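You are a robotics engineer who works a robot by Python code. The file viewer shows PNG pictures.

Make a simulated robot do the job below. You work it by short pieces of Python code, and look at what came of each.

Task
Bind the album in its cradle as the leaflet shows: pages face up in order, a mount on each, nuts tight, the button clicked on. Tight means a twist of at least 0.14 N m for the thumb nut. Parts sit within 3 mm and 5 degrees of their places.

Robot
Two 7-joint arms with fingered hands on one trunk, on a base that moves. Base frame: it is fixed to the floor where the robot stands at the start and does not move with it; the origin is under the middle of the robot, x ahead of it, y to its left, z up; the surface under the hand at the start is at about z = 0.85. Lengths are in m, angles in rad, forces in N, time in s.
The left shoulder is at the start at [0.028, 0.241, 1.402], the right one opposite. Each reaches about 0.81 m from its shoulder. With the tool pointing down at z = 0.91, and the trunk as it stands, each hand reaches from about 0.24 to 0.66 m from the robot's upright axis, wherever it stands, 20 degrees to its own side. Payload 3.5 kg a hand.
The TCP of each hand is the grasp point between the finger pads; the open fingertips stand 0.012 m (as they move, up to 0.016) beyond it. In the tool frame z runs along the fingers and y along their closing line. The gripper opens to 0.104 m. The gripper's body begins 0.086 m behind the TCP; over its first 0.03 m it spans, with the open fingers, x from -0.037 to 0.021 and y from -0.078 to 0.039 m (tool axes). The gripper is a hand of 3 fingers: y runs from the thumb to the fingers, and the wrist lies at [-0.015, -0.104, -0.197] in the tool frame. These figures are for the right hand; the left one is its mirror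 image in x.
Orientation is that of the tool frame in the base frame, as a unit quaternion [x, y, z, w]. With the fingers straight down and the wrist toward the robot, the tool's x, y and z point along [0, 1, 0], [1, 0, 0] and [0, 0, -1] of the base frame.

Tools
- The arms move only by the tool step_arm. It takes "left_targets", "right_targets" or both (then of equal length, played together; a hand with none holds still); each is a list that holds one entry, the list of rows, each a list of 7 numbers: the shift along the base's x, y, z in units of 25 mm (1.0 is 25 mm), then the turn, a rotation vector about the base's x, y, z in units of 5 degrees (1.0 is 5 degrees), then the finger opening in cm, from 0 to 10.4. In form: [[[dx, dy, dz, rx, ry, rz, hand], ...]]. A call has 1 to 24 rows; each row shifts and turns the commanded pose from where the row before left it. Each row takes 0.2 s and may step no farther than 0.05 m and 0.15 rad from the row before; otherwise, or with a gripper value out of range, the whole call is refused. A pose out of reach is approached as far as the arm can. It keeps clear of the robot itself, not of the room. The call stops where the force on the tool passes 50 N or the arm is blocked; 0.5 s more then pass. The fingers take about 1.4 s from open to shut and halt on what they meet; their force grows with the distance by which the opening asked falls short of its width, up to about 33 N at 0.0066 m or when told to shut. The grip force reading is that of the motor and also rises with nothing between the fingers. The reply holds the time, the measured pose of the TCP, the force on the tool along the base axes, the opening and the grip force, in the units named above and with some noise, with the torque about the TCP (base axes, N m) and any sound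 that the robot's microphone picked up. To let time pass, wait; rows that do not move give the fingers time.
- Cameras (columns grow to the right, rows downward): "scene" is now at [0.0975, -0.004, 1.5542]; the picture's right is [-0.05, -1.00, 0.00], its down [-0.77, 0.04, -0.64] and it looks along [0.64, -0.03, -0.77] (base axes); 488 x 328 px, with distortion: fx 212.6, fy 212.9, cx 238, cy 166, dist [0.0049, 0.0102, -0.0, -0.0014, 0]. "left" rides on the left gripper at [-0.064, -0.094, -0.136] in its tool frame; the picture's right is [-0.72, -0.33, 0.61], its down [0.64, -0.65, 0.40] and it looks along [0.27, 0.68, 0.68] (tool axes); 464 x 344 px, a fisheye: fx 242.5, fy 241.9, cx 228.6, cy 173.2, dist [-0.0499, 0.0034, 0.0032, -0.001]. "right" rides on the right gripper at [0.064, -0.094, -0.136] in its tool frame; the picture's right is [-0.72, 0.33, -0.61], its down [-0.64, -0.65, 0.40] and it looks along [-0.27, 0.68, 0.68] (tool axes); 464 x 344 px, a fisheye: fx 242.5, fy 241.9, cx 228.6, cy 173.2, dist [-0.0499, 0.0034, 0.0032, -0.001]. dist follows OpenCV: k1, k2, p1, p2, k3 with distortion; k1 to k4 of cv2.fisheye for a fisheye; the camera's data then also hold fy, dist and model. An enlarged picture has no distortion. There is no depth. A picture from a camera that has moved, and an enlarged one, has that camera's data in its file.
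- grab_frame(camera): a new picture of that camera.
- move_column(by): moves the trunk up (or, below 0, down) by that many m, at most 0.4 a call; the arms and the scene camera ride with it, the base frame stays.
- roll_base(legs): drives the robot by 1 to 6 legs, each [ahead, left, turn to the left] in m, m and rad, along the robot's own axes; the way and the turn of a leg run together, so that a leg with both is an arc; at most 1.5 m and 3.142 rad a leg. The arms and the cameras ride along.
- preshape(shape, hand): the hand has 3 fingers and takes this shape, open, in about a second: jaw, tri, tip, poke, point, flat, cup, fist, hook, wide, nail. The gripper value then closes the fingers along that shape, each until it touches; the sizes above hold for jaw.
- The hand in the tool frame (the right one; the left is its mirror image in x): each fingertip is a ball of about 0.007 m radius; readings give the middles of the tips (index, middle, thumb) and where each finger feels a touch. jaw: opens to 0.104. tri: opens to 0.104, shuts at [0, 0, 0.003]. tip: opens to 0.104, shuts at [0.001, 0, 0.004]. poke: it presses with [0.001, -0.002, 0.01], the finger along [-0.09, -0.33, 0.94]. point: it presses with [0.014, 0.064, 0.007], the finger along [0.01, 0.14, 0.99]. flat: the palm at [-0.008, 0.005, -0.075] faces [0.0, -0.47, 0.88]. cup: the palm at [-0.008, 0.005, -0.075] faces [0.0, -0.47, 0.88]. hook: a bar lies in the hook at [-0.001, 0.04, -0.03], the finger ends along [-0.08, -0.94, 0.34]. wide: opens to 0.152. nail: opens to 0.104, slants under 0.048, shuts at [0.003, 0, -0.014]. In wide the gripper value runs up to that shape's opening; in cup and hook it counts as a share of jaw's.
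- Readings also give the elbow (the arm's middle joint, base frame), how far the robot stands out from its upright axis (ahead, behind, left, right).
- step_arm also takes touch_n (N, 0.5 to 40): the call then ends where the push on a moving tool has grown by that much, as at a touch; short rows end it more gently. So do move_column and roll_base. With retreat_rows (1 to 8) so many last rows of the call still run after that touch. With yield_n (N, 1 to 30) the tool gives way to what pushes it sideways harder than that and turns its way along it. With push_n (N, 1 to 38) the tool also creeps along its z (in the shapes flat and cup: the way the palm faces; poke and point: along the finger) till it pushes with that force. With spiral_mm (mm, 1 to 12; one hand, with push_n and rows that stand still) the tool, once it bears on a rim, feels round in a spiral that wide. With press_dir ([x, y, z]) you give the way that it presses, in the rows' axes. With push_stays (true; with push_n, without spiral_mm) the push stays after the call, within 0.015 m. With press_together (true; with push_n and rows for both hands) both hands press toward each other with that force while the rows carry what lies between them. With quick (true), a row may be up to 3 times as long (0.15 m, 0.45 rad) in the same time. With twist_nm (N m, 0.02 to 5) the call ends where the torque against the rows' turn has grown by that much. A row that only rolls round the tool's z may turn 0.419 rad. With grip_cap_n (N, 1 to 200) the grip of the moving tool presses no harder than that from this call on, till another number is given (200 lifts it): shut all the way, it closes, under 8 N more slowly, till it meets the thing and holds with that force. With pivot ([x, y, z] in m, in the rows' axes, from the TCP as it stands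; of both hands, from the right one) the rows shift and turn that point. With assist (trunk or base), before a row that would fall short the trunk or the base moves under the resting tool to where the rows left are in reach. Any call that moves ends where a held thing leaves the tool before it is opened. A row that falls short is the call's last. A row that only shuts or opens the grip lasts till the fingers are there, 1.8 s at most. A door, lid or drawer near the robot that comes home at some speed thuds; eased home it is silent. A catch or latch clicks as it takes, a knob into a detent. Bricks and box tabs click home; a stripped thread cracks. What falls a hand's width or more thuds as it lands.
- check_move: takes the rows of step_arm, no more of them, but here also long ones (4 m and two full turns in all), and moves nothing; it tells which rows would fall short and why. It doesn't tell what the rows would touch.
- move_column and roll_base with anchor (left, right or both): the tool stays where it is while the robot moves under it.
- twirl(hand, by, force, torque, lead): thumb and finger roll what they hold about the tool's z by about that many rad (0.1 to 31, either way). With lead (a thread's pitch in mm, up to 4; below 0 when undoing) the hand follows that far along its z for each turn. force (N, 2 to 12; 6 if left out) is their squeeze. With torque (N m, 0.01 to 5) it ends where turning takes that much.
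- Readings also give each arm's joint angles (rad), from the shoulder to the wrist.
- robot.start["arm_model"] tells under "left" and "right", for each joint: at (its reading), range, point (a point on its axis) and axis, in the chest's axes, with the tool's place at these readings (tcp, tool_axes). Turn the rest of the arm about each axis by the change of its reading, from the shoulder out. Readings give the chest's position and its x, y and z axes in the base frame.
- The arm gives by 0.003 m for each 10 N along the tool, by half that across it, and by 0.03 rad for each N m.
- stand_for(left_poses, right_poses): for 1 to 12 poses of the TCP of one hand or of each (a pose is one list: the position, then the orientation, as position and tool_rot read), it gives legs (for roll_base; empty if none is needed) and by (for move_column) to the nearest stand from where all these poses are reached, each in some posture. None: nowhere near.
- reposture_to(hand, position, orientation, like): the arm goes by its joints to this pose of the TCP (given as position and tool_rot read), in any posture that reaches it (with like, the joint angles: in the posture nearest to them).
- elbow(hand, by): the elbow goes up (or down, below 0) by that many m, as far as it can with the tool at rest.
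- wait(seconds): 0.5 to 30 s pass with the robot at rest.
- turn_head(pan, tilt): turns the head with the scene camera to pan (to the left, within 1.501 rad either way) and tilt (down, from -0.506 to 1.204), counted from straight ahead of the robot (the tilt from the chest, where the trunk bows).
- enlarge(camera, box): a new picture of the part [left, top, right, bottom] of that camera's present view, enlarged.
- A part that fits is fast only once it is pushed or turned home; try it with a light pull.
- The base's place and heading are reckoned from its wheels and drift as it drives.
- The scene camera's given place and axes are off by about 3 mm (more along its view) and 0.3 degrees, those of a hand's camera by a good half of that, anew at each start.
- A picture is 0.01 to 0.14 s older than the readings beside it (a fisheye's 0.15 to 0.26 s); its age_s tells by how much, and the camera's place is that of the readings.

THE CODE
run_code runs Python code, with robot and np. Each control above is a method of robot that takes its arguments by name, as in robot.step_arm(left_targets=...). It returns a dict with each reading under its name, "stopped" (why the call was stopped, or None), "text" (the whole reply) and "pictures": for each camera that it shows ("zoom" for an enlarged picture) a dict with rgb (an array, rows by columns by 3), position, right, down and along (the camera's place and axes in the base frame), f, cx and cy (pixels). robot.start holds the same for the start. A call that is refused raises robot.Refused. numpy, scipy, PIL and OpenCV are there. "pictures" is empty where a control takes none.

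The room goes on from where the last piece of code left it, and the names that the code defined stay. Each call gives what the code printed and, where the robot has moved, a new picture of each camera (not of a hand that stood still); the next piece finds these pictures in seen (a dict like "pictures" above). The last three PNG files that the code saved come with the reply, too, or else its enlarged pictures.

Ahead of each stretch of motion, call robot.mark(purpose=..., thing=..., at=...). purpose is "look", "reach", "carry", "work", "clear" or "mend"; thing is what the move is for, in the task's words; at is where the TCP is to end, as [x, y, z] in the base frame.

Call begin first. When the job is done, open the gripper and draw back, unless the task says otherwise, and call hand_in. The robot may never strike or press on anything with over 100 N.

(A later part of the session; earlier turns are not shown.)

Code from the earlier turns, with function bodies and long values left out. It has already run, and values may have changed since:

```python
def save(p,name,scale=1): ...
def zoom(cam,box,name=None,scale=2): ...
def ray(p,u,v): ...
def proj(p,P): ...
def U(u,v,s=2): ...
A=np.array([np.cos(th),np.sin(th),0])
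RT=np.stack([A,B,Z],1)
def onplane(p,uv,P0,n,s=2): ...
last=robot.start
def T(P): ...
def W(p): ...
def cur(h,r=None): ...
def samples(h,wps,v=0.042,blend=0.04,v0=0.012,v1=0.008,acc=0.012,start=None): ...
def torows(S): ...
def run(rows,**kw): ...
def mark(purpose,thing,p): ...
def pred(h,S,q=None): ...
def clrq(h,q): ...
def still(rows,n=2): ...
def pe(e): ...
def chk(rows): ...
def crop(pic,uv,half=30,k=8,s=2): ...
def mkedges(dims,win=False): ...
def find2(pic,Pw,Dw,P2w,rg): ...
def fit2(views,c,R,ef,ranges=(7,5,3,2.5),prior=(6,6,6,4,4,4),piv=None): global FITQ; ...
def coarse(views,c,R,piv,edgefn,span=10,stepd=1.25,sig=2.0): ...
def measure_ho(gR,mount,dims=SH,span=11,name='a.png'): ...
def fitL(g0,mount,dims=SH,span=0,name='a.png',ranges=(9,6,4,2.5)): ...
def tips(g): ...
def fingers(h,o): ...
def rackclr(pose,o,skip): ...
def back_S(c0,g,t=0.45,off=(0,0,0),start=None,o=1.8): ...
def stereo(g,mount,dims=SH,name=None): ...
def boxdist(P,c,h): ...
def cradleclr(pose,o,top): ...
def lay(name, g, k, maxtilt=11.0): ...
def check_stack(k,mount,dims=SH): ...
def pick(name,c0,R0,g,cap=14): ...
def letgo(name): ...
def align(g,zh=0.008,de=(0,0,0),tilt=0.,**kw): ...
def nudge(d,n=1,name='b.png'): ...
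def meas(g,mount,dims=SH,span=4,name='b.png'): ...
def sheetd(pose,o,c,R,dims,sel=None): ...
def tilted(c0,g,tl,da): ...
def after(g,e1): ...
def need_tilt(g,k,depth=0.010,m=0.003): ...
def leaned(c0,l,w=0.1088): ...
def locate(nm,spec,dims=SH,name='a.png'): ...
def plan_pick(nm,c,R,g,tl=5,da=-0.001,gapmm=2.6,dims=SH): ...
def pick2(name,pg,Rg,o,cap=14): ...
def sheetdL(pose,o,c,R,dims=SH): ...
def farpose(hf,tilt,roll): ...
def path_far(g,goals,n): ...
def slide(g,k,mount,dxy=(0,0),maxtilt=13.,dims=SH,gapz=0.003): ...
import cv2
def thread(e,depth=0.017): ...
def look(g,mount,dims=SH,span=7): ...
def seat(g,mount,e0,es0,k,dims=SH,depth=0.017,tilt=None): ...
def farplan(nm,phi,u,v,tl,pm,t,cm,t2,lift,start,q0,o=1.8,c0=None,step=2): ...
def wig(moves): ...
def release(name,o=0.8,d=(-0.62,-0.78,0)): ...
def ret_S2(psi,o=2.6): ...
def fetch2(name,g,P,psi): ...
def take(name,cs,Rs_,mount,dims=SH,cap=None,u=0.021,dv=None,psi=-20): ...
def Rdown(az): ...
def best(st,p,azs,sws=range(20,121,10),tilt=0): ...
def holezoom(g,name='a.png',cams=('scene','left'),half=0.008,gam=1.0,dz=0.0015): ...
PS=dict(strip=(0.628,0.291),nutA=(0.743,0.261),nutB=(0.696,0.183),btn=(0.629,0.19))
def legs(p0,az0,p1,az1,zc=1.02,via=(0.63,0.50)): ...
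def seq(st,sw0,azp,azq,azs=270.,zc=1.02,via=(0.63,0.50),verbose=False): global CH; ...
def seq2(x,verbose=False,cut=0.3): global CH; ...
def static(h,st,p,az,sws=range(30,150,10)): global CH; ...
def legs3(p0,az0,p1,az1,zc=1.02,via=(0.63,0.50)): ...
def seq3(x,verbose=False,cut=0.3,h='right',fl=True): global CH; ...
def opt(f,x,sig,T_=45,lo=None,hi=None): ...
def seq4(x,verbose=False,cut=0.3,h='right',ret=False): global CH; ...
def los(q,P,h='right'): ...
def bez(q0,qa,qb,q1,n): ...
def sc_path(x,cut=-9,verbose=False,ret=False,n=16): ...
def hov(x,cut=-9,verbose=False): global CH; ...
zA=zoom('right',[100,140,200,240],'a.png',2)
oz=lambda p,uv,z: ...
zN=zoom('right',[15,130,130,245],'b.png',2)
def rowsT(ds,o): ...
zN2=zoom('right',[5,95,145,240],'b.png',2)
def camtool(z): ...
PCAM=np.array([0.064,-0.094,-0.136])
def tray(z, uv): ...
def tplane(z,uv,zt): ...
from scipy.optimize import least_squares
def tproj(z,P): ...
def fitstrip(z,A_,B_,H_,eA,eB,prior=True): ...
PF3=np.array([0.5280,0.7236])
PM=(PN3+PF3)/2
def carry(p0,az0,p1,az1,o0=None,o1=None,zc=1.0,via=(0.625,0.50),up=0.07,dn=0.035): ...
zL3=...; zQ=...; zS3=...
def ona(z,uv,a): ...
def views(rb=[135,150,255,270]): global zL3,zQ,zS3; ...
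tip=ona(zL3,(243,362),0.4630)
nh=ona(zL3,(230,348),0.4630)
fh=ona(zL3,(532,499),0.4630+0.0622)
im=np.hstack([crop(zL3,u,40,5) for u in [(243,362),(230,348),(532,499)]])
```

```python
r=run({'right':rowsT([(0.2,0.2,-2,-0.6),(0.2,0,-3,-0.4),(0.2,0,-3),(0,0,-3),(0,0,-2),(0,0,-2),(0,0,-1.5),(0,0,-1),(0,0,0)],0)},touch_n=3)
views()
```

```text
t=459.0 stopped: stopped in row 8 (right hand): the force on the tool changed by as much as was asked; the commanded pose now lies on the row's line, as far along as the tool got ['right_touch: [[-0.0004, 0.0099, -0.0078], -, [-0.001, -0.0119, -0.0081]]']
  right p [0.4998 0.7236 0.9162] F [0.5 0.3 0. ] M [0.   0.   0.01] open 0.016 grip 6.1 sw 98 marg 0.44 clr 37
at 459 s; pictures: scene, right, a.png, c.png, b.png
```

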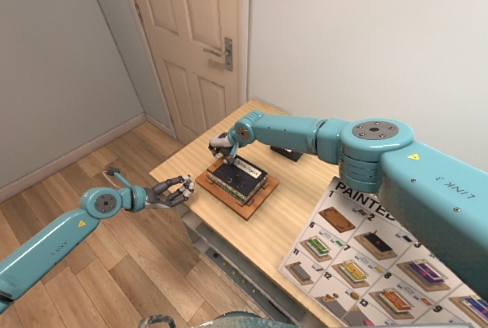

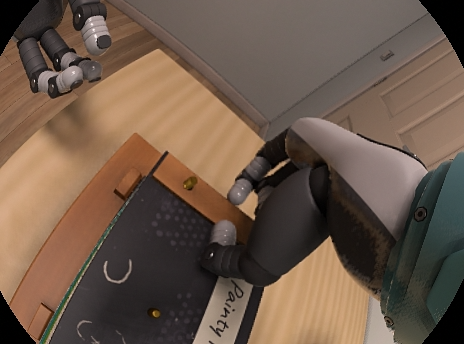

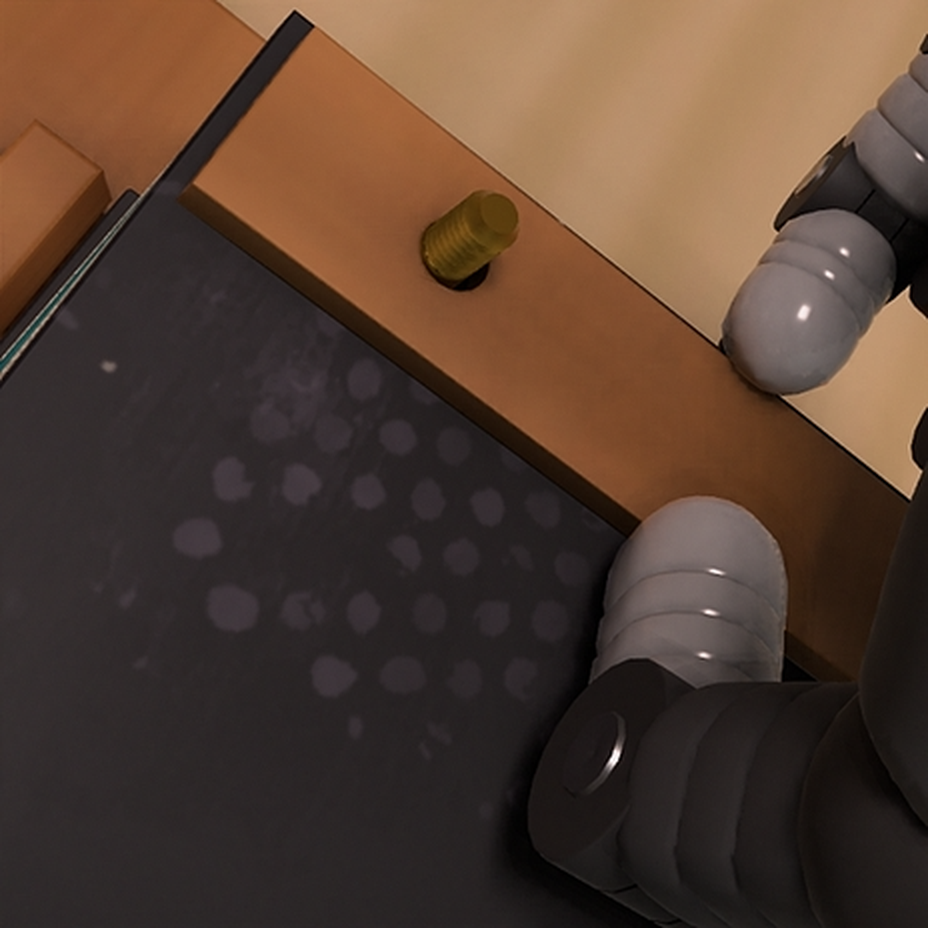

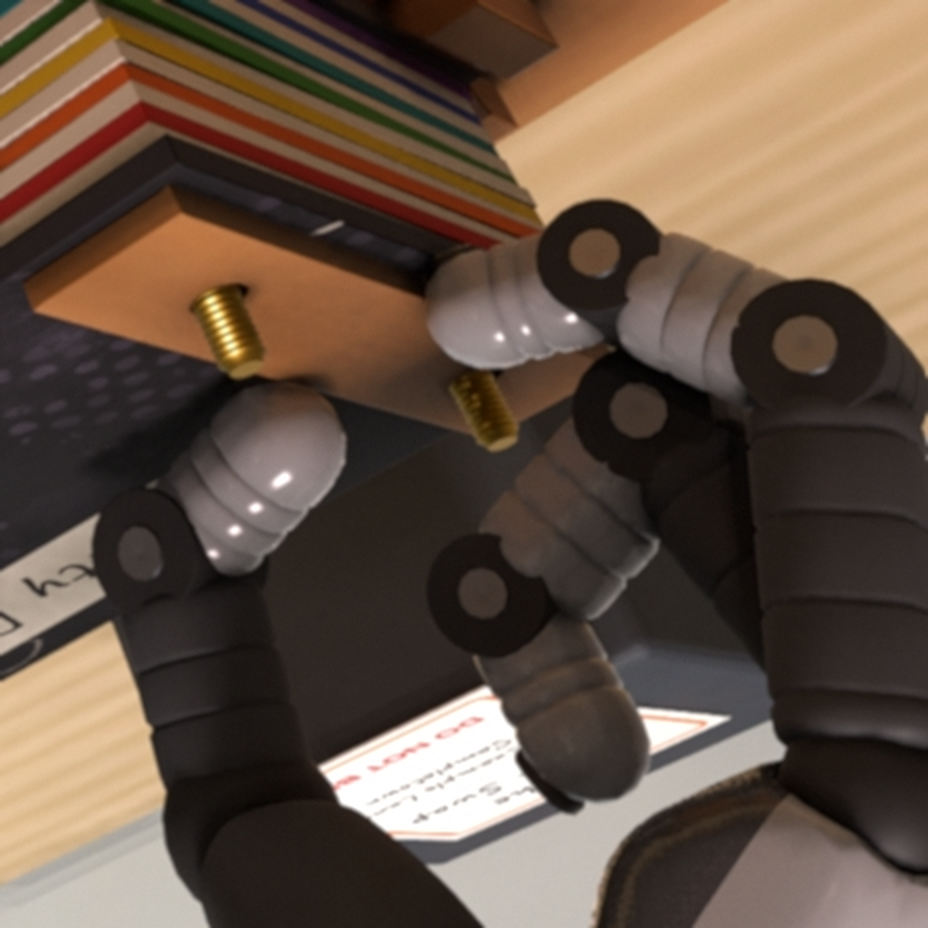

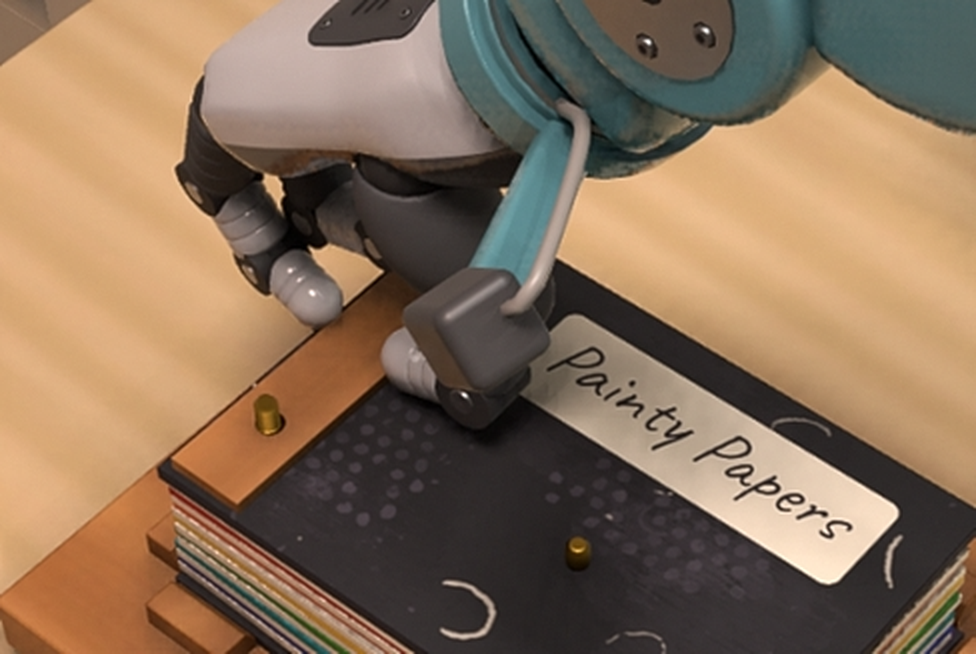

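```python
def circ(z,c,r,n=64): t=np.linspace(0,2*np.pi,n,endpoint=False); return (proj(z,W(np.array(c)+r*np.stack([np.cos(t),np.sin(t),0*t],1)))+0.5)*2-0.5
def drawc(z,cs,name,k=1):
    im=cv2.resize(z['rgb'],None,fx=2,fy=2,interpolation=cv2.INTER_CUBIC)
    for c,r,col in cs:
        for u in circ(z,c,r): cv2.circle(im,(int(round(u[0])),int(round(u[1]))),1,col,-1)
    if name: save(im,name)
    return im
def fitc(z,pts,zz,r=None):
    P=np.array([oz(z,u,zz) for u in pts])[:,:2]
    s=least_squares(lambda x:np.linalg.norm(P-x[:2],axis=1)-(x[2] if r is None else r),np.r_[P.mean(0),0.013],x_scale=1e-3); return np.round(s.x,4),np.round(1000*np.abs(s.fun).max(),2)
outer=[(355,522),(426,530),(479,556),(507,597),(509,641),(490,685),(447,722),(391,745),(330,756),(262,755),(198,737),(155,670),(160,620),(205,570),(277,535)]
inner=[(352,533),(417,540),(464,563),(487,598),(486,640),(462,680),(412,713),(345,733),(275,733),(215,711),(182,668),(186,618),(222,573),(285,543)]
for zz in (0.867,0.869,0.871,0.873): print(zz,'outer',fitc(zN2,outer,zz),'inner',fitc(zN2,inner,zz))
o2=[(327,522),(391,527),(441,549),(469,587),(471,630),(443,680),(390,720),(320,746),(245,750),(180,730),(147,682),(149,628),(186,577),(252,539)]
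for zz in (0.867,0.869,0.871,0.873): print(zz,'outer',fitc(zN,o2,zz))
c=fitc(zN2,outer,0.869)[0]
drawc(zN2,[((c[0],c[1],0.869),c[2],(0,255,0)),((c[0],c[1],0.860),c[2],(255,0,0))],'a.png')
drawc(zA,[((0.6967,0.1838,0.869),c[2],(0,255,0)),((0.6967,0.1838,0.858),c[2],(255,0,0))],'b.png');
```

```text
0.867 outer (array([0.6939, 0.1868, 0.0135]), np.float64(0.28)) inner (array([0.6936, 0.1862, 0.0117]), np.float64(0.17))
0.869 outer (array([0.6943, 0.1873, 0.0133]), np.float64(0.27)) inner (array([0.694 , 0.1867, 0.0115]), np.float64(0.17))
0.871 outer (array([0.6947, 0.1879, 0.0131]), np.float64(0.27)) inner (array([0.6943, 0.1873, 0.0113]), np.float64(0.16))
0.873 outer (array([0.695 , 0.1884, 0.0129]), np.float64(0.26)) inner (array([0.6947, 0.1878, 0.0111]), np.float64(0.16))
0.867 outer (array([0.6939, 0.1866, 0.0132]), np.float64(0.22))
0.869 outer (array([0.6941, 0.187 , 0.013 ]), np.float64(0.22))
0.871 outer (array([0.6944, 0.1874, 0.0129]), np.float64(0.21))
0.873 outer (array([0.6947, 0.1879, 0.0127]), np.float64(0.21))
at 459 s; pictures: a.png, b.png
```

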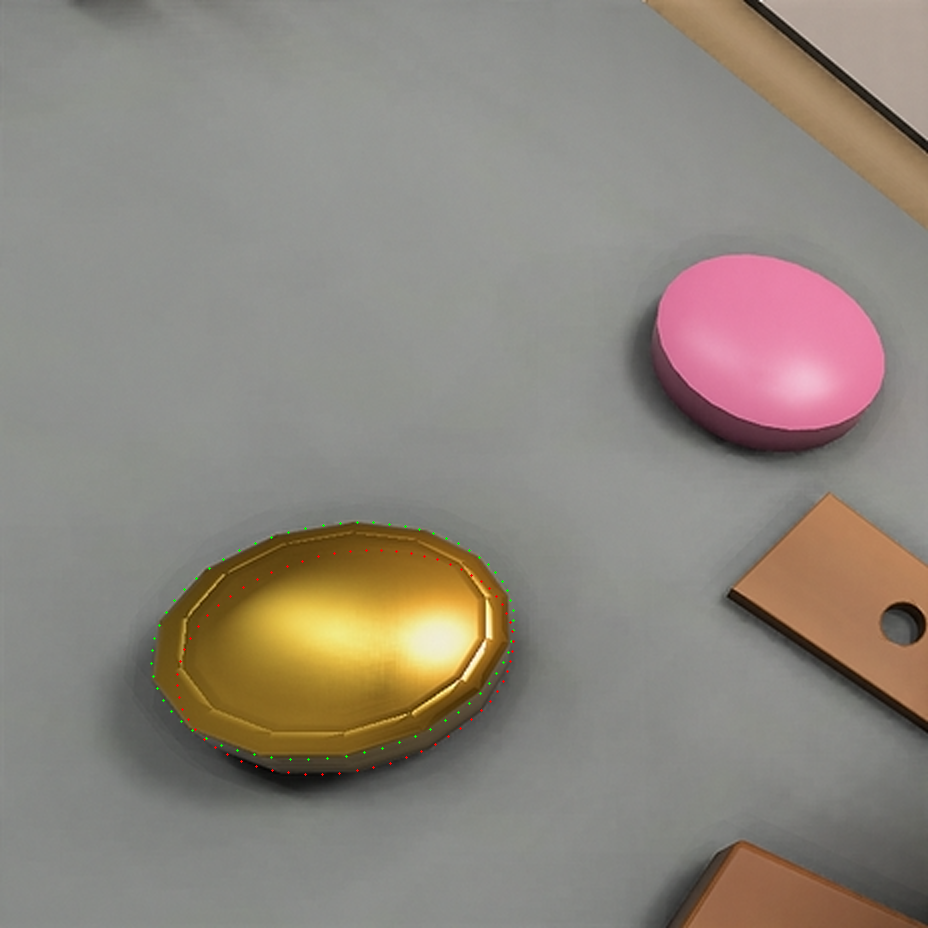

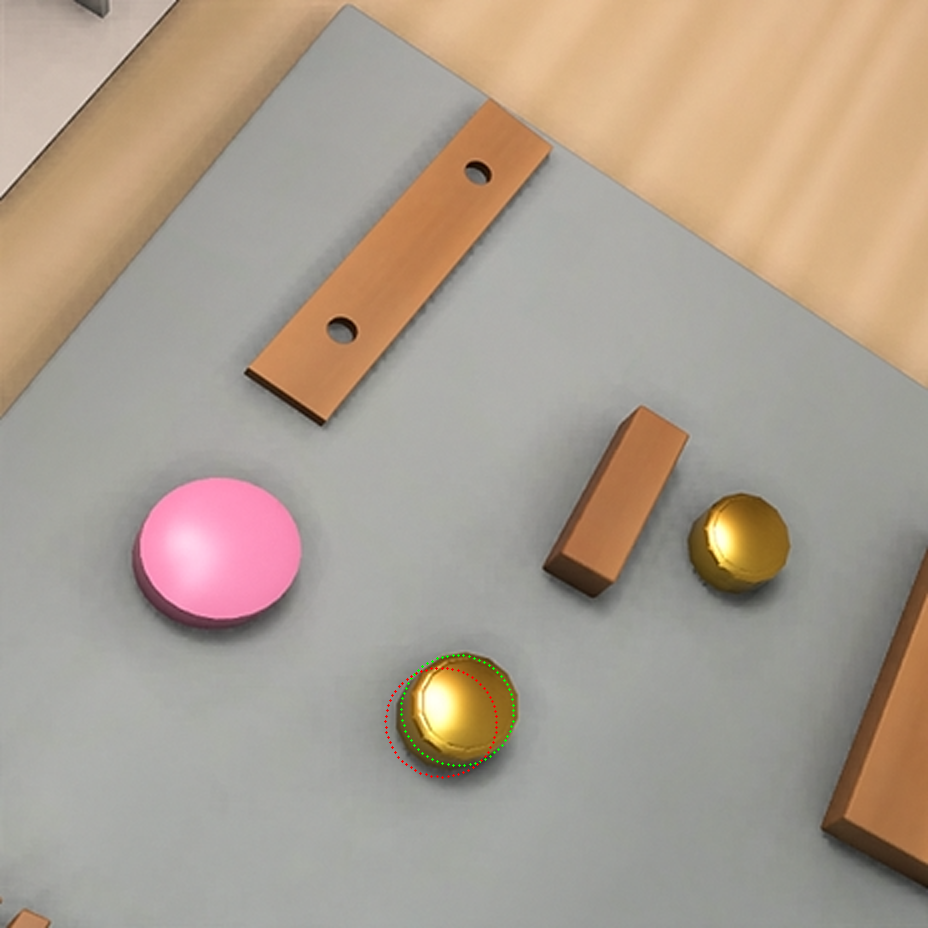

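```python
mark('clear','spine strip',(0.4998,0.7236,0.96))
r=run({'right':rowsT([(0,0,0)],3.0)})
p,R=cur('right'); nA=np.array(PS['nutA']); print(nA)
AZP=100; tg=np.r_[nA,0.888]-Rdown(AZP)@np.array([0.002,-0.001,0])
mark('reach','thumb nut',np.r_[tg[:2],0.852])
S=samples('right',carry(p,89.3,tg,AZP,3.7,3.7,zc=0.99,up=0.06,dn=0.05),v=0.042,blend=[0.035,0.08,0.03]); Q=pred('right',S)
if min(clrq('right',q) for q in Q)>0.033 and chk({'right':torows(S)}):
    r=run({'right':still(torows(S))}); print(r['right_joint angles'],r['right_fingertips'])
    zQ=zoom('right',[150,170,270,290],'a.png',2); zL3=zoom('left',[272,188,352,268],'c.png',2)
```

```text
t=460.3 stopped: None []
  right p [0.4998 0.7236 0.9161] F [0.4 0.8 0.1] M [-0.01  0.03 -0.01] open 0.0295 grip 0.1 sw 98 marg 0.44 clr 37
[0.7431 0.2644]
right rows 18 sw [99, 101, 102, 102, 100, 100, 101, 104, 107] 107 marg 0.43 clr 43 end [ 1.05  1.08 -1.53  0.89  2.44 -0.94 -1.65] err 0.0000
['every row is in reach']
t=464.4 stopped: None []
  right p [0.7454 0.2633 0.8862] F [0.4 0.1 0.4] M [-0.04 -0.01  0.  ] open 0.0372 grip 0.0 sw 106 marg 0.43 clr 67
[1.038, 1.077, -1.511, 0.887, 2.428, -0.946, -1.648] [[0.0008, 0.0265, -0.0139], [-0.0088, -0.004, -0.0473], [0.0022, -0.0269, -0.0148]]
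at 464 s; pictures: scene, right, a.png, c.png
```

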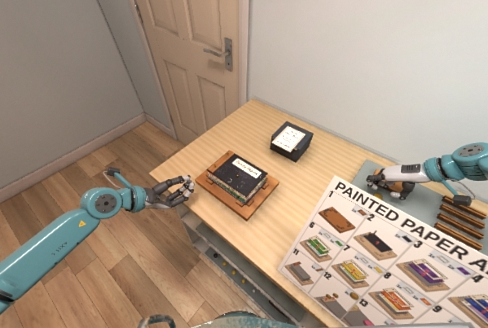

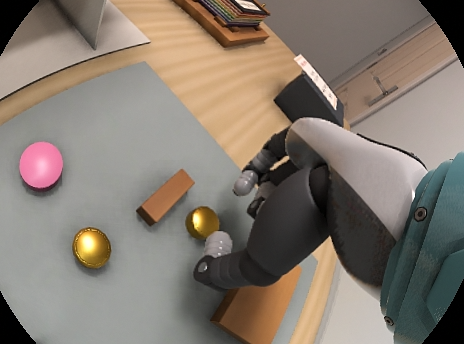

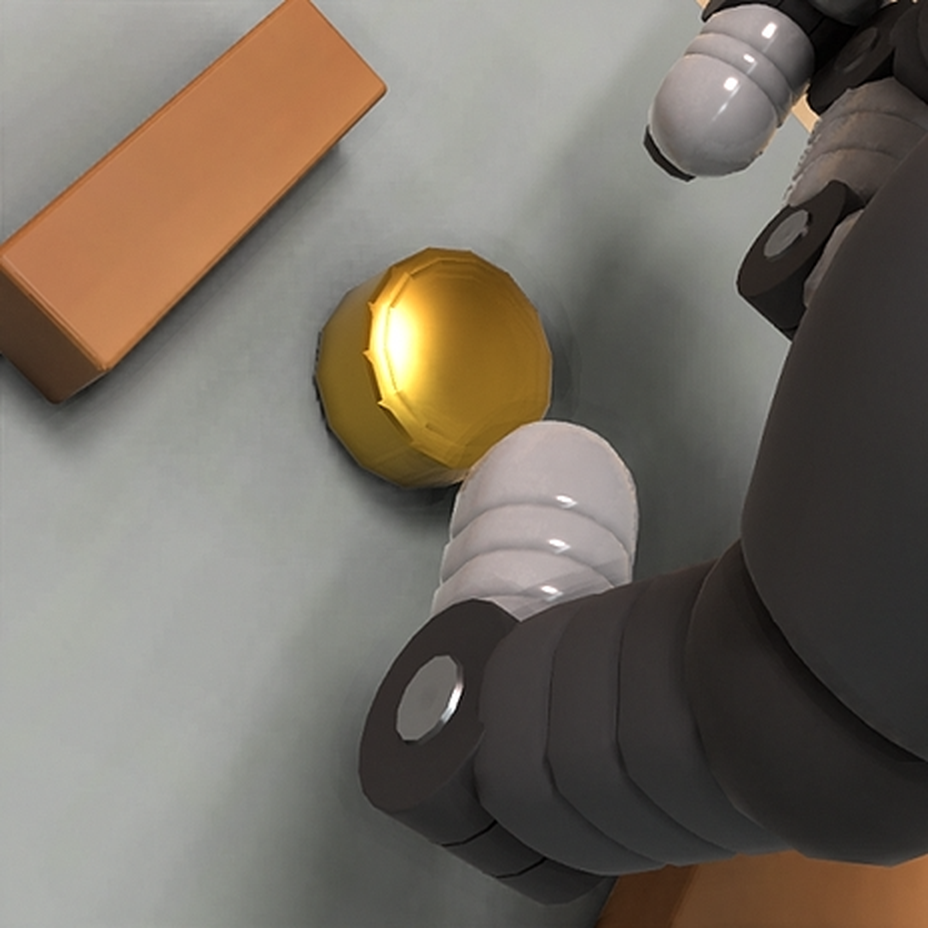

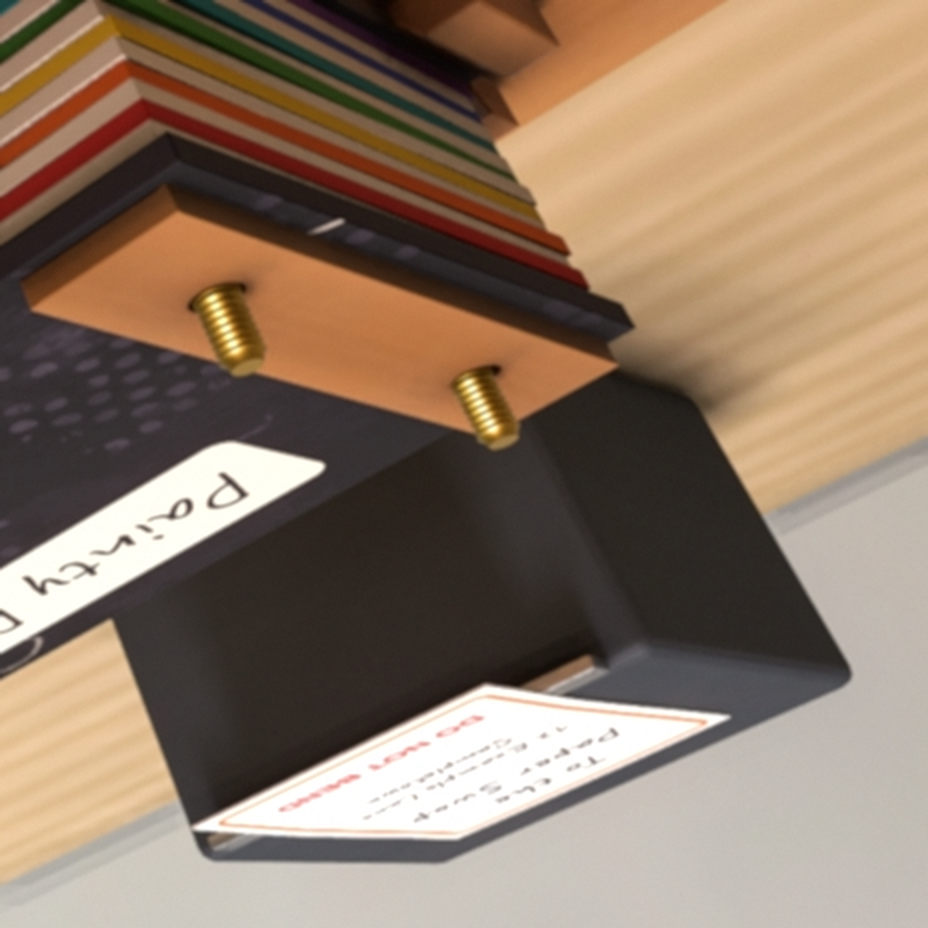

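```python
top=[(427,248),(472,251),(510,275),(539,312),(552,359),(549,408),(370,303),(364,349),(378,402),(391,266)]
bot=[(347,292),(321,331),(314,378),(328,429),(361,467),(408,488)]
for zz in (0.869,0.871,0.873): print(zz,fitc(zQ,top,zz))
for zz in (0.860,0.862): print(zz,fitc(zQ,bot,zz,0.013))
print('block corner',oz(zQ,(386,90),0.875),oz(zQ,(104,369),0.875))
p,R=cur('right'); ft=np.array(last['right_fingertips']); print('tips mid',p+R@(ft[0]+ft[2])/2)
```

```text
0.869 (array([0.7426, 0.2683, 0.013 ]), np.float64(0.13))
0.871 (array([0.742 , 0.2669, 0.0129]), np.float64(0.13))
0.873 (array([0.7414, 0.2655, 0.0127]), np.float64(0.13))
0.86 (array([0.742 , 0.2671, 0.013 ]), np.float64(0.18))
0.862 (array([0.7416, 0.2659, 0.013 ]), np.float64(0.23))
block corner [0.7143 0.2815 0.875 ] [0.7135 0.2334 0.875 ]
tips mid [0.744  0.2628 0.9006]
at 464 s; pictures: none, as the robot has not moved
```

```python
im=cv2.resize(zQ['rgb'],None,fx=2,fy=2,interpolation=cv2.INTER_CUBIC)
for f in ft[[0,2]]:
    u=tproj(zQ,f)[0]; d=np.linalg.norm(f-PCAM); rr=0.007/d*zQ['f']*2; print(u,rr,d); cv2.circle(im,(int(u[0]),int(u[1])),int(rr),(0,255,0),1); cv2.drawMarker(im,(int(u[0]),int(u[1])),(0,255,0))
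save(im,'a.png')
```

```text
[698.7684 122.7864] 62.135668373883036 0.18281930970223031
[521.3536 525.5879] 74.88493265110662 0.15169406712195438
at 464 s; pictures: a.png
```

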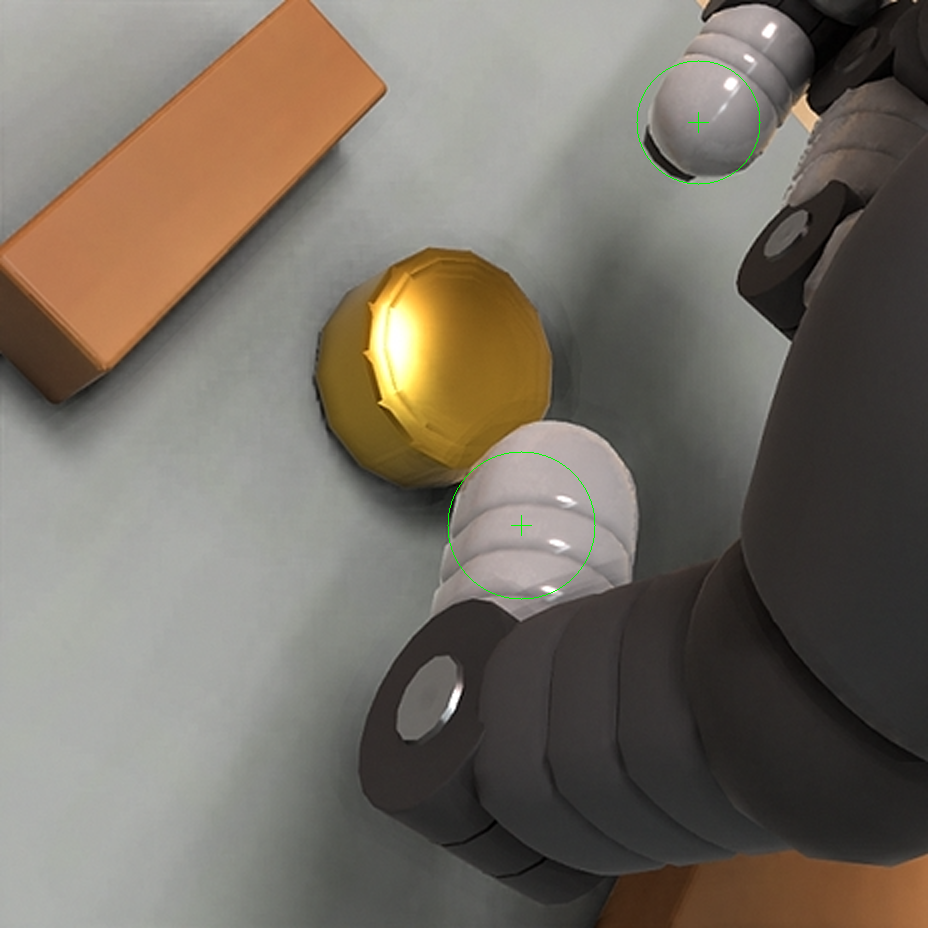

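```python
ti=tplane(zQ,(712,115),-0.014); tt=tplane(zQ,(546,508),-0.0148); print(ti,tt,(ti+tt)/2)
nut=np.array([0.7419,0.2665,0.8665]); pc,Rc=camtool(zQ); print('nut in tool',Rc.T@(nut-pc))
```

```text
[-0.0004  0.0288 -0.014 ] [ 0.0006 -0.024  -0.0148] [ 0.0001  0.0024 -0.0144]
nut in tool [0.0025 0.0019 0.0196]
at 464 s; pictures: none, as the robot has not moved
```

```python
r=run({'right':rowsT([(-0.9,-0.2,-8),(-0.8,-0.1,-11),(0,0,-8),(0,0,-4),(0,0,-1.5),(0,0,0),(0,0,0)],3.7)})
zQ=zoom('right',[170,160,280,270],'a.png',2)
```

```text
t=465.9 stopped: None []
  right p [0.7428 0.2655 0.8553] F [-0.3  0.7 -0.3] M [ 0.03  0.01 -0.01] open 0.0372 grip 0.1 sw 107 marg 0.40 clr 46
at 466 s; pictures: scene, right, a.png
```

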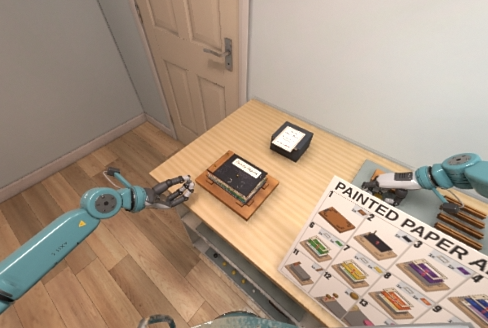

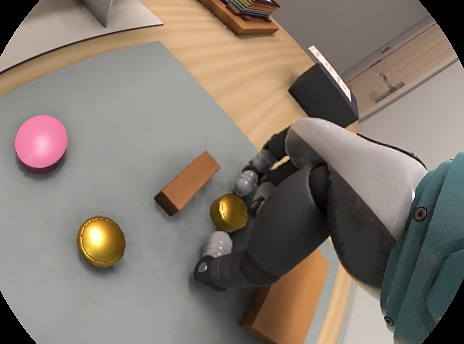

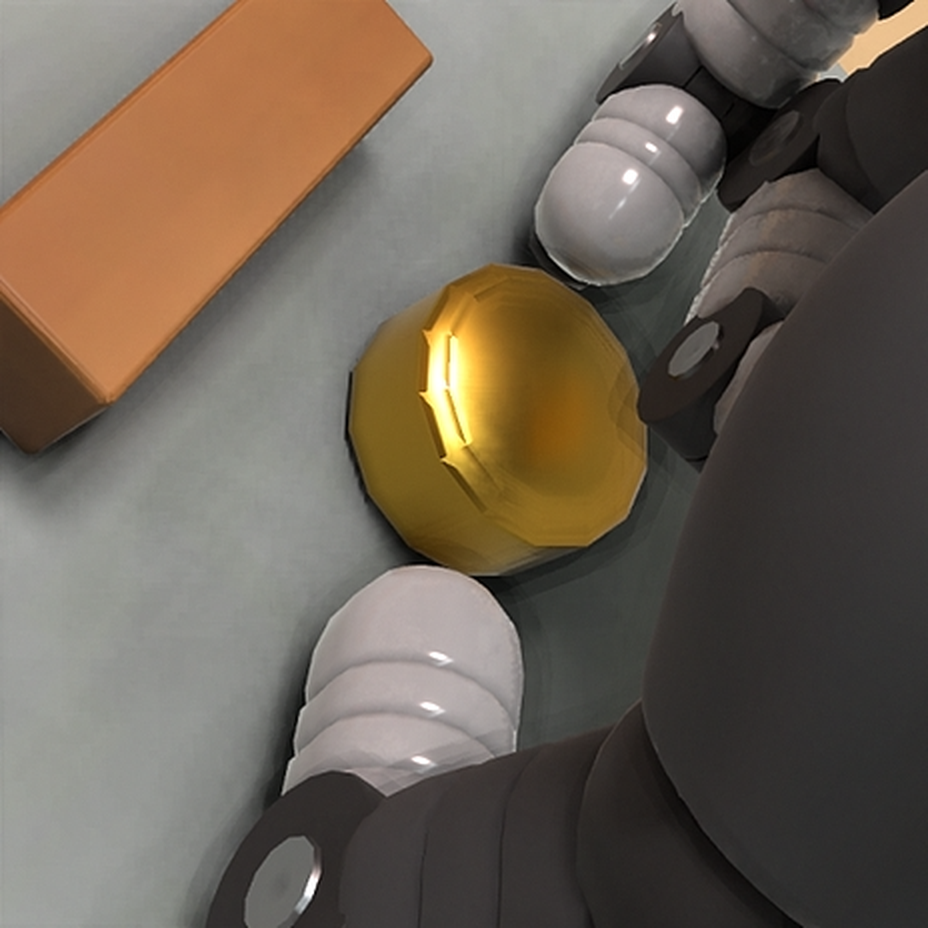

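```python
def fitring(z,pts,r=0.013,z0=-0.016):
    def res(x): return np.linalg.norm(np.array([tplane(z,u,x[2]) for u in pts])[:,:2]-x[:2],axis=1)-r
    s=least_squares(res,[0,0,z0],x_scale=1e-3); return np.round(s.x*1000,1),np.round(1000*np.abs(s.fun).max(),2)
top=[(492,265),(541,268),(588,302),(626,352),(648,462),(630,514),(588,545),(541,546),(424,331),(420,392),(443,459),(449,285)]
bot=[(382,322),(355,367),(350,430),(368,495),(412,549),(466,575)]
print(fitring(zQ,top))
def fitz(z,pts,zt,r=0.013):
    P=np.array([tplane(z,u,zt) for u in pts])[:,:2]
    s=least_squares(lambda x:np.linalg.norm(P-x[:2],axis=1)-(r or x[2]),[0,0,0.013],x_scale=1e-3); return np.round(s.x*1000,1),np.round(1000*np.abs(s.fun).max(),2)
for zt in (-0.015,-0.0165,-0.018): print(zt,fitz(zQ,top,zt,None))
for zt in (-0.004,-0.006): print(zt,fitz(zQ,bot,zt))
```

```text
(array([  0. ,   3.3, -15.9]), np.float64(0.18))
-0.015 (array([-0.5,  4. , 13.1]), np.float64(0.18))
-0.0165 (array([ 0.3,  2.8, 12.9]), np.float64(0.18))
-0.018 (array([ 1.1,  1.6, 12.8]), np.float64(0.18))
-0.004 (array([-0.5,  4.1, 13. ]), np.float64(0.13))
-0.006 (array([ 0.4,  2.8, 13. ]), np.float64(0.16))
at 466 s; pictures: none, as the robot has not moved
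```

```python
r=run({'right':rowsT([(0,0.4,-1.8),(0,0,0)],3.7)})
r=run({'right':rowsT([(0,0,0)]*2,0)},grip_cap_n=10); print(r['right_fingertips'])
zP=zoom('right',[170,160,280,270],'b.png',2)
mark('carry','thumb nut',np.r_[PF3,0.925])
r=run({'right':rowsT([(0,0,4),(0,0,8),(0,0,8),(0,0,5),(0,0,0),(0,0,0)],0)}); print(r['right_fingertips'])
zQ=zoom('right',[170,160,280,270],'a.png',2)
```

```text
t=466.4 stopped: None []
  right p [0.7429 0.2635 0.8531] F [-0.9  0.1  0.6] M [-0.02  0.01  0.  ] open 0.0372 grip 0.2 sw 107 marg 0.40 clr 45
t=468.0 stopped: None ['right_touch: [[-0.0001, 0.0115, -0.0122], -, [0.0025, -0.0125, -0.0142]]']
  right p [0.7428 0.2635 0.853 ] F [-0.1 -0.2  0.2] M [-0.01 -0.01 -0.03] open 0.0205 grip 9.4 sw 107 marg 0.40 clr 45
[[0.0032, 0.0168, -0.0136], [-0.0093, -0.0038, -0.0522], [0.0032, -0.0179, -0.0161]]
t=469.3 stopped: None ['right_touch: [[0.0, 0.0125, -0.0109], -, [0.0024, -0.0133, -0.0145]]']
  right p [0.7435 0.2649 0.8773] F [-0.3 -0.  -0.3] M [ 0.02  0.02 -0.02] open 0.0198 grip 9.4 sw 106 marg 0.45 clr 60
[[0.0021, 0.0174, -0.0142], [-0.0083, -0.0031, -0.0589], [0.0034, -0.018, -0.0156]]
at 469 s; pictures: scene, right, b.png, a.png
```

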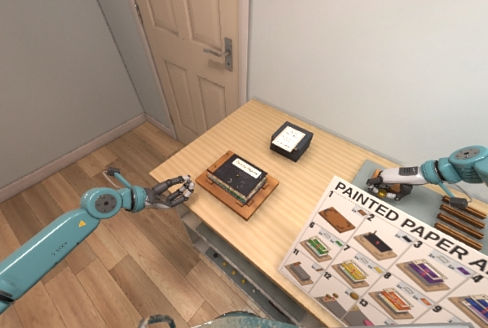

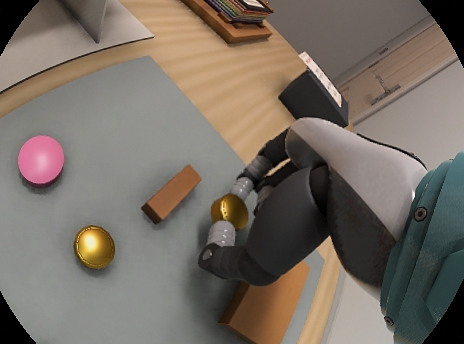

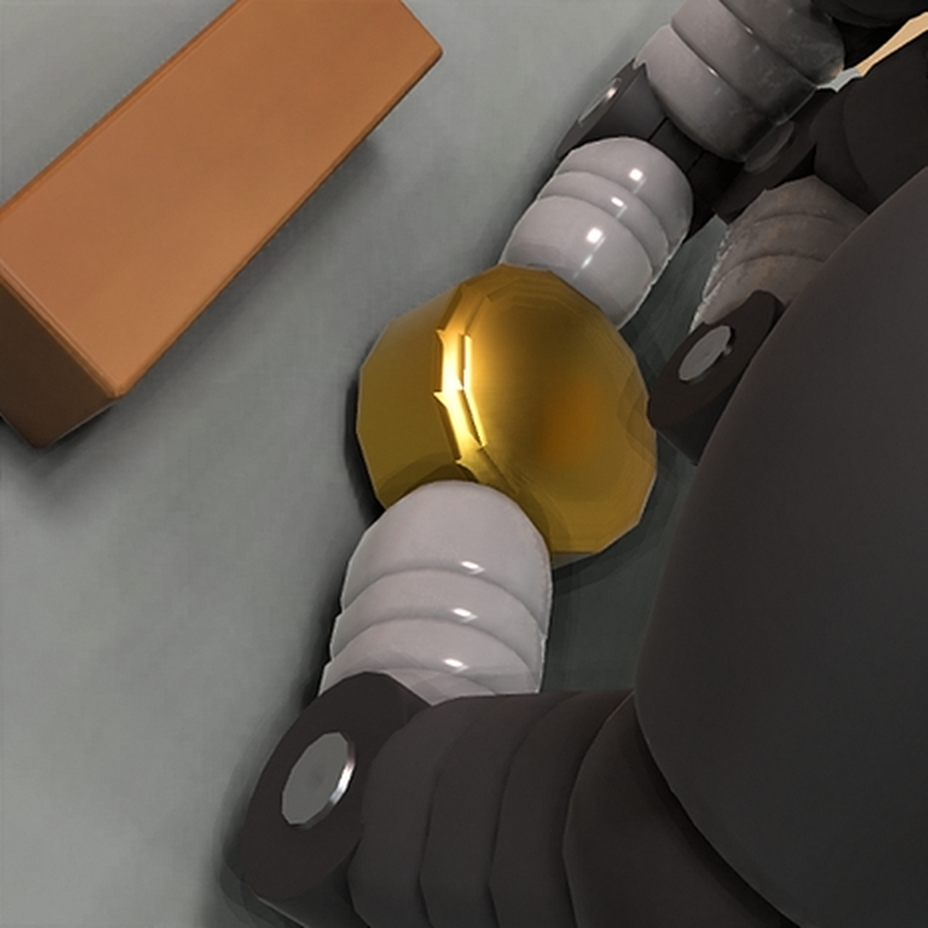

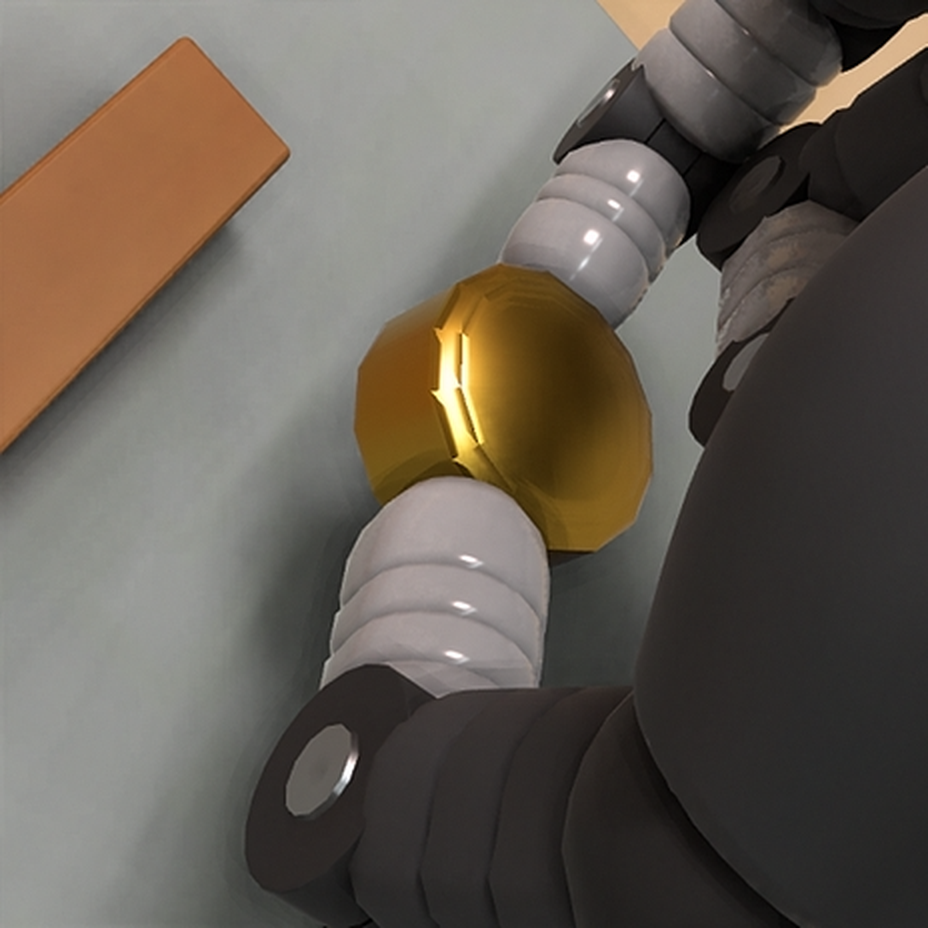

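```python
p,R=cur('right'); AZQ=95; tg=np.array([0.528,0.7235,0.936])
S=samples('right',carry(p,AZP,tg,AZQ,zc=1.0,up=0.07,dn=0.04),v=0.04,v1=0.005,blend=[0.04,0.08,0.025]); Q=pred('right',S)
def viewsN():
    global zQ,zL3,zS3
    zQ=zoom('right',[170,160,280,270],'a.png',2); zL3=zoom('left',[285,195,355,265],'c.png',2); zS3=zoom('scene',[195,135,267,183],'b.png',2)
if min(clrq('right',q) for q in Q)>0.035 and chk({'right':torows(S)}):
    r=run({'right':still(torows(S))}); print(r['right_joint angles'],r['right_fingertips']); viewsN()
```

```text
right rows 19 sw [105, 102, 100, 98, 97, 97, 97, 96, 92, 90] 90 marg 0.41 clr 41 end [ 1.31  0.01 -1.65  0.59  1.74 -0.66 -0.46] err 0.0000
['every row is in reach']
t=473.8 stopped: None ['right_touch: [[-0.0001, 0.0124, -0.011], -, [0.0032, -0.0134, -0.0127]]']
  right p [0.5276 0.7239 0.9362] F [0. 0. 0.] M [-0.    0.01  0.  ] open 0.0194 grip 10.2 sw 89 marg 0.43 clr 39
[1.309, 0.03, -1.627, 0.634, 1.691, -0.663, -0.429] [[0.0027, 0.0172, -0.0139], [-0.0092, -0.0018, -0.0585], [0.0025, -0.0174, -0.0152]]
at 474 s; pictures: scene, right, a.png, c.png, b.png
```

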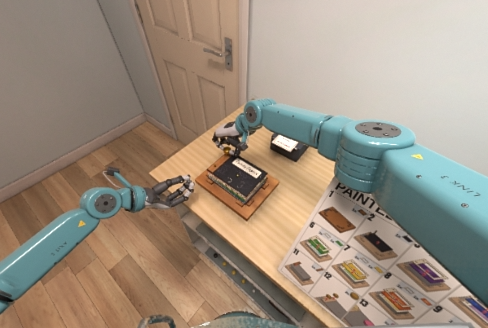

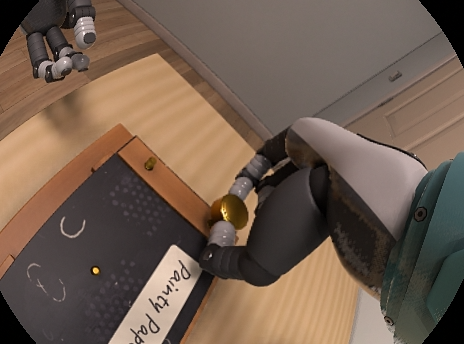

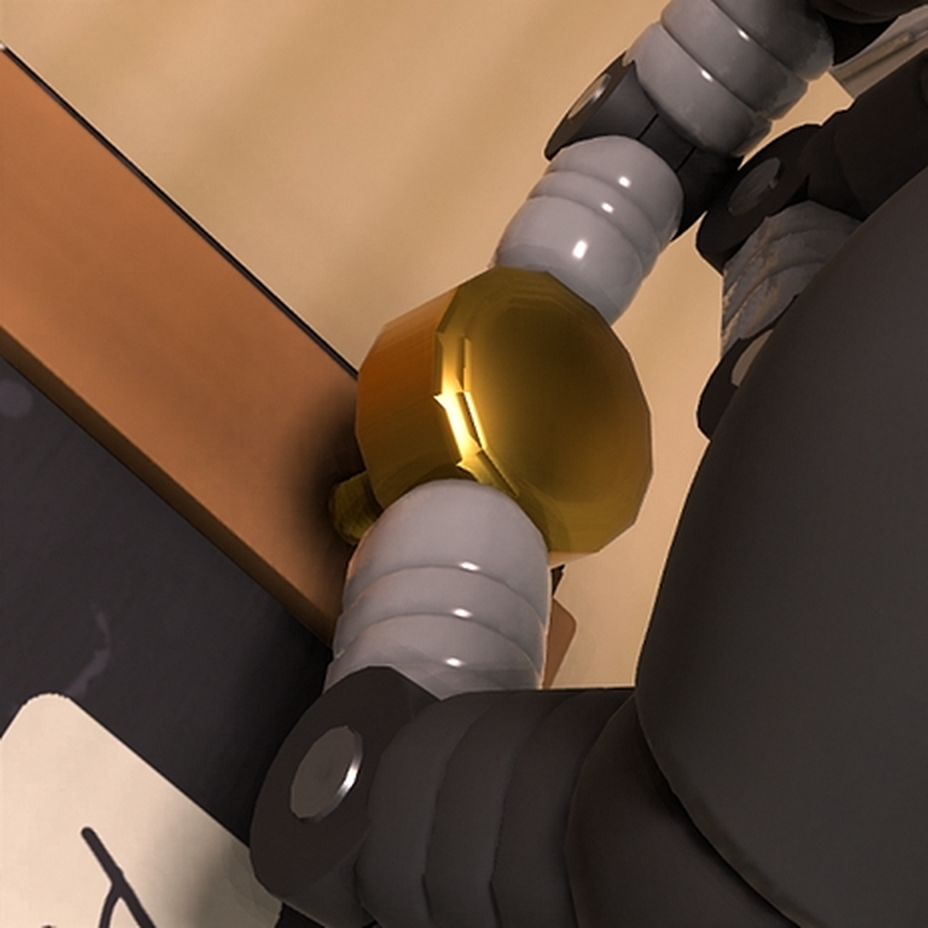

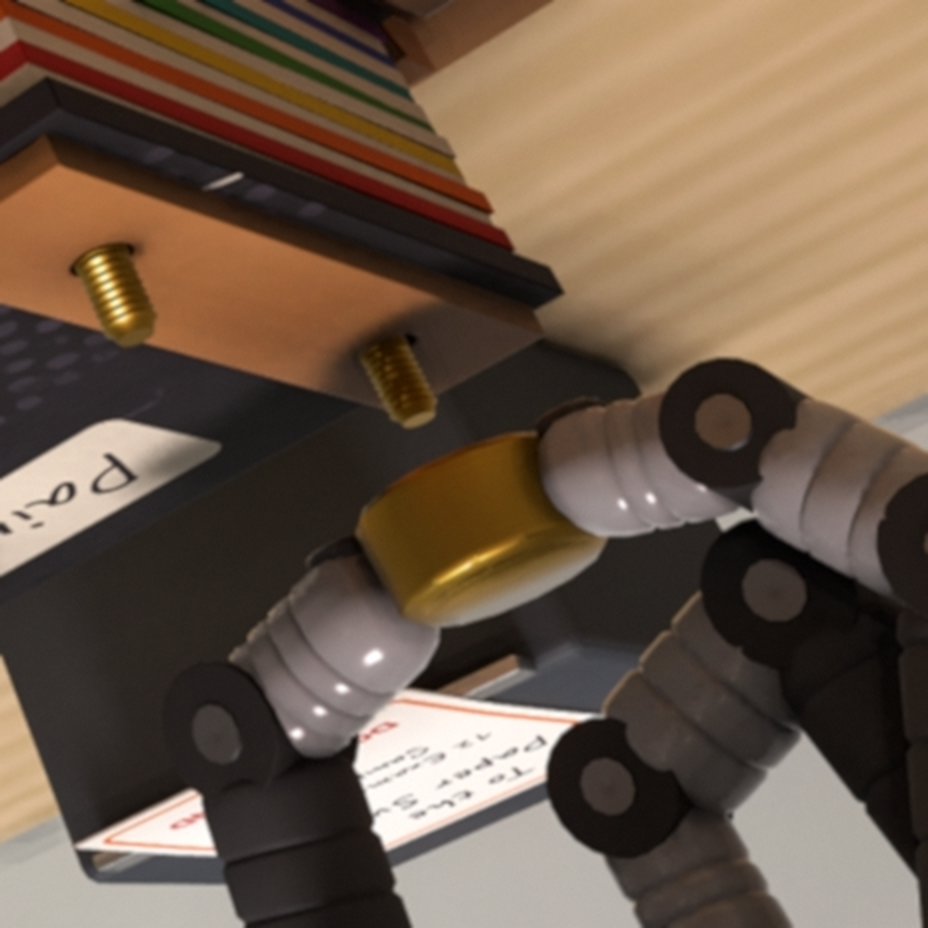

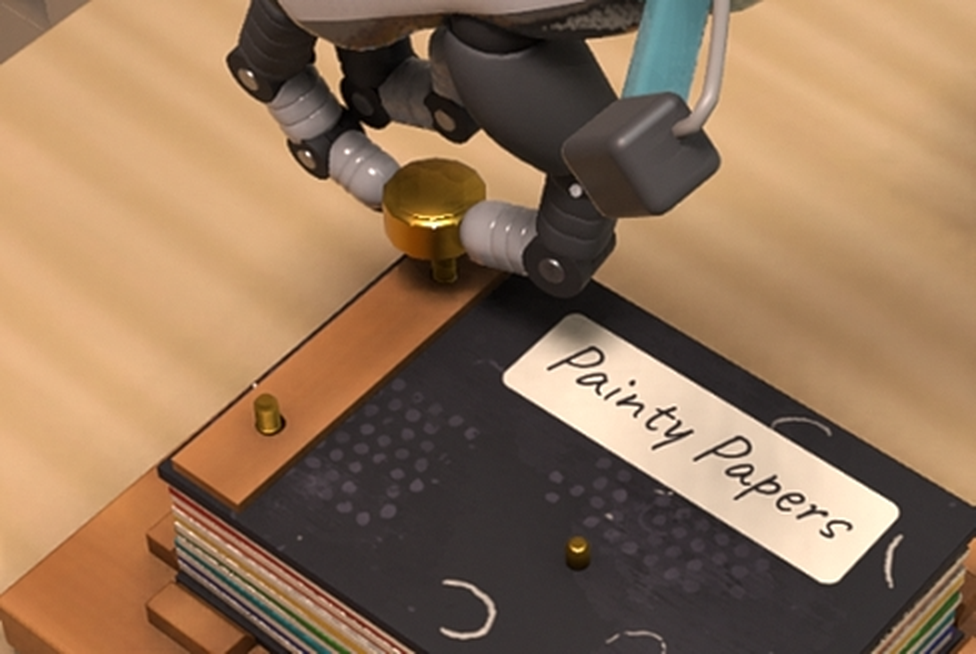

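```python
def vplane_off(z,uv,P0):
    # signed sideways distance of a pixel's ray from the vertical line through P0, and the sideways direction
    o,d=ray(z,*U(*uv)); o=T(o); d=RT.T@d; n=np.cross(d,[0,0,1.]); n/=np.linalg.norm(n); return round(1000*float((o-P0)@n),2),np.round(n[:2],2)
P0=np.r_[0.527,0.722,0.93]
print('L post',vplane_off(zL3,(420,418),P0),vplane_off(zL3,(389,349),P0)); print('L nut left',vplane_off(zL3,(361,535),P0),vplane_off(zL3,(400,610),P0),'right',vplane_off(zL3,(606,545),P0))
print('S post',vplane_off(zS3,(445,272),P0)); print('S nut',vplane_off(zS3,(384,200),P0),vplane_off(zS3,(385,225),P0),vplane_off(zS3,(487,193),P0))
print('R post',vplane_off(zQ,(353,512),P0),'R nut',vplane_off(zQ,(386,322),P0),vplane_off(zQ,(497,266),P0),vplane_off(zQ,(597,552),P0))
save(np.hstack([crop(zS3,(440,225),40,6),crop(zL3,(590,545),40,6)]),'a.png')
```

```text
L post (-0.14, array([-0.33, -0.94])) (-0.63, array([-0.33, -0.94]))
L nut left (12.28, array([-0.37, -0.93])) (12.0, array([-0.37, -0.93])) right (-12.11, array([-0.3 , -0.95]))
S post (-0.18, array([ 0.7 , -0.72]))
S nut (-14.19, array([ 0.72, -0.7 ])) (-14.41, array([ 0.72, -0.7 ])) (11.19, array([ 0.68, -0.73]))
R post (0.17, array([ 0.87, -0.49])) R nut (-14.09, array([ 0.93, -0.37])) (-13.61, array([ 0.93, -0.38])) (11.55, array([ 0.82, -0.57]))
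at 474 s; pictures: a.png
```

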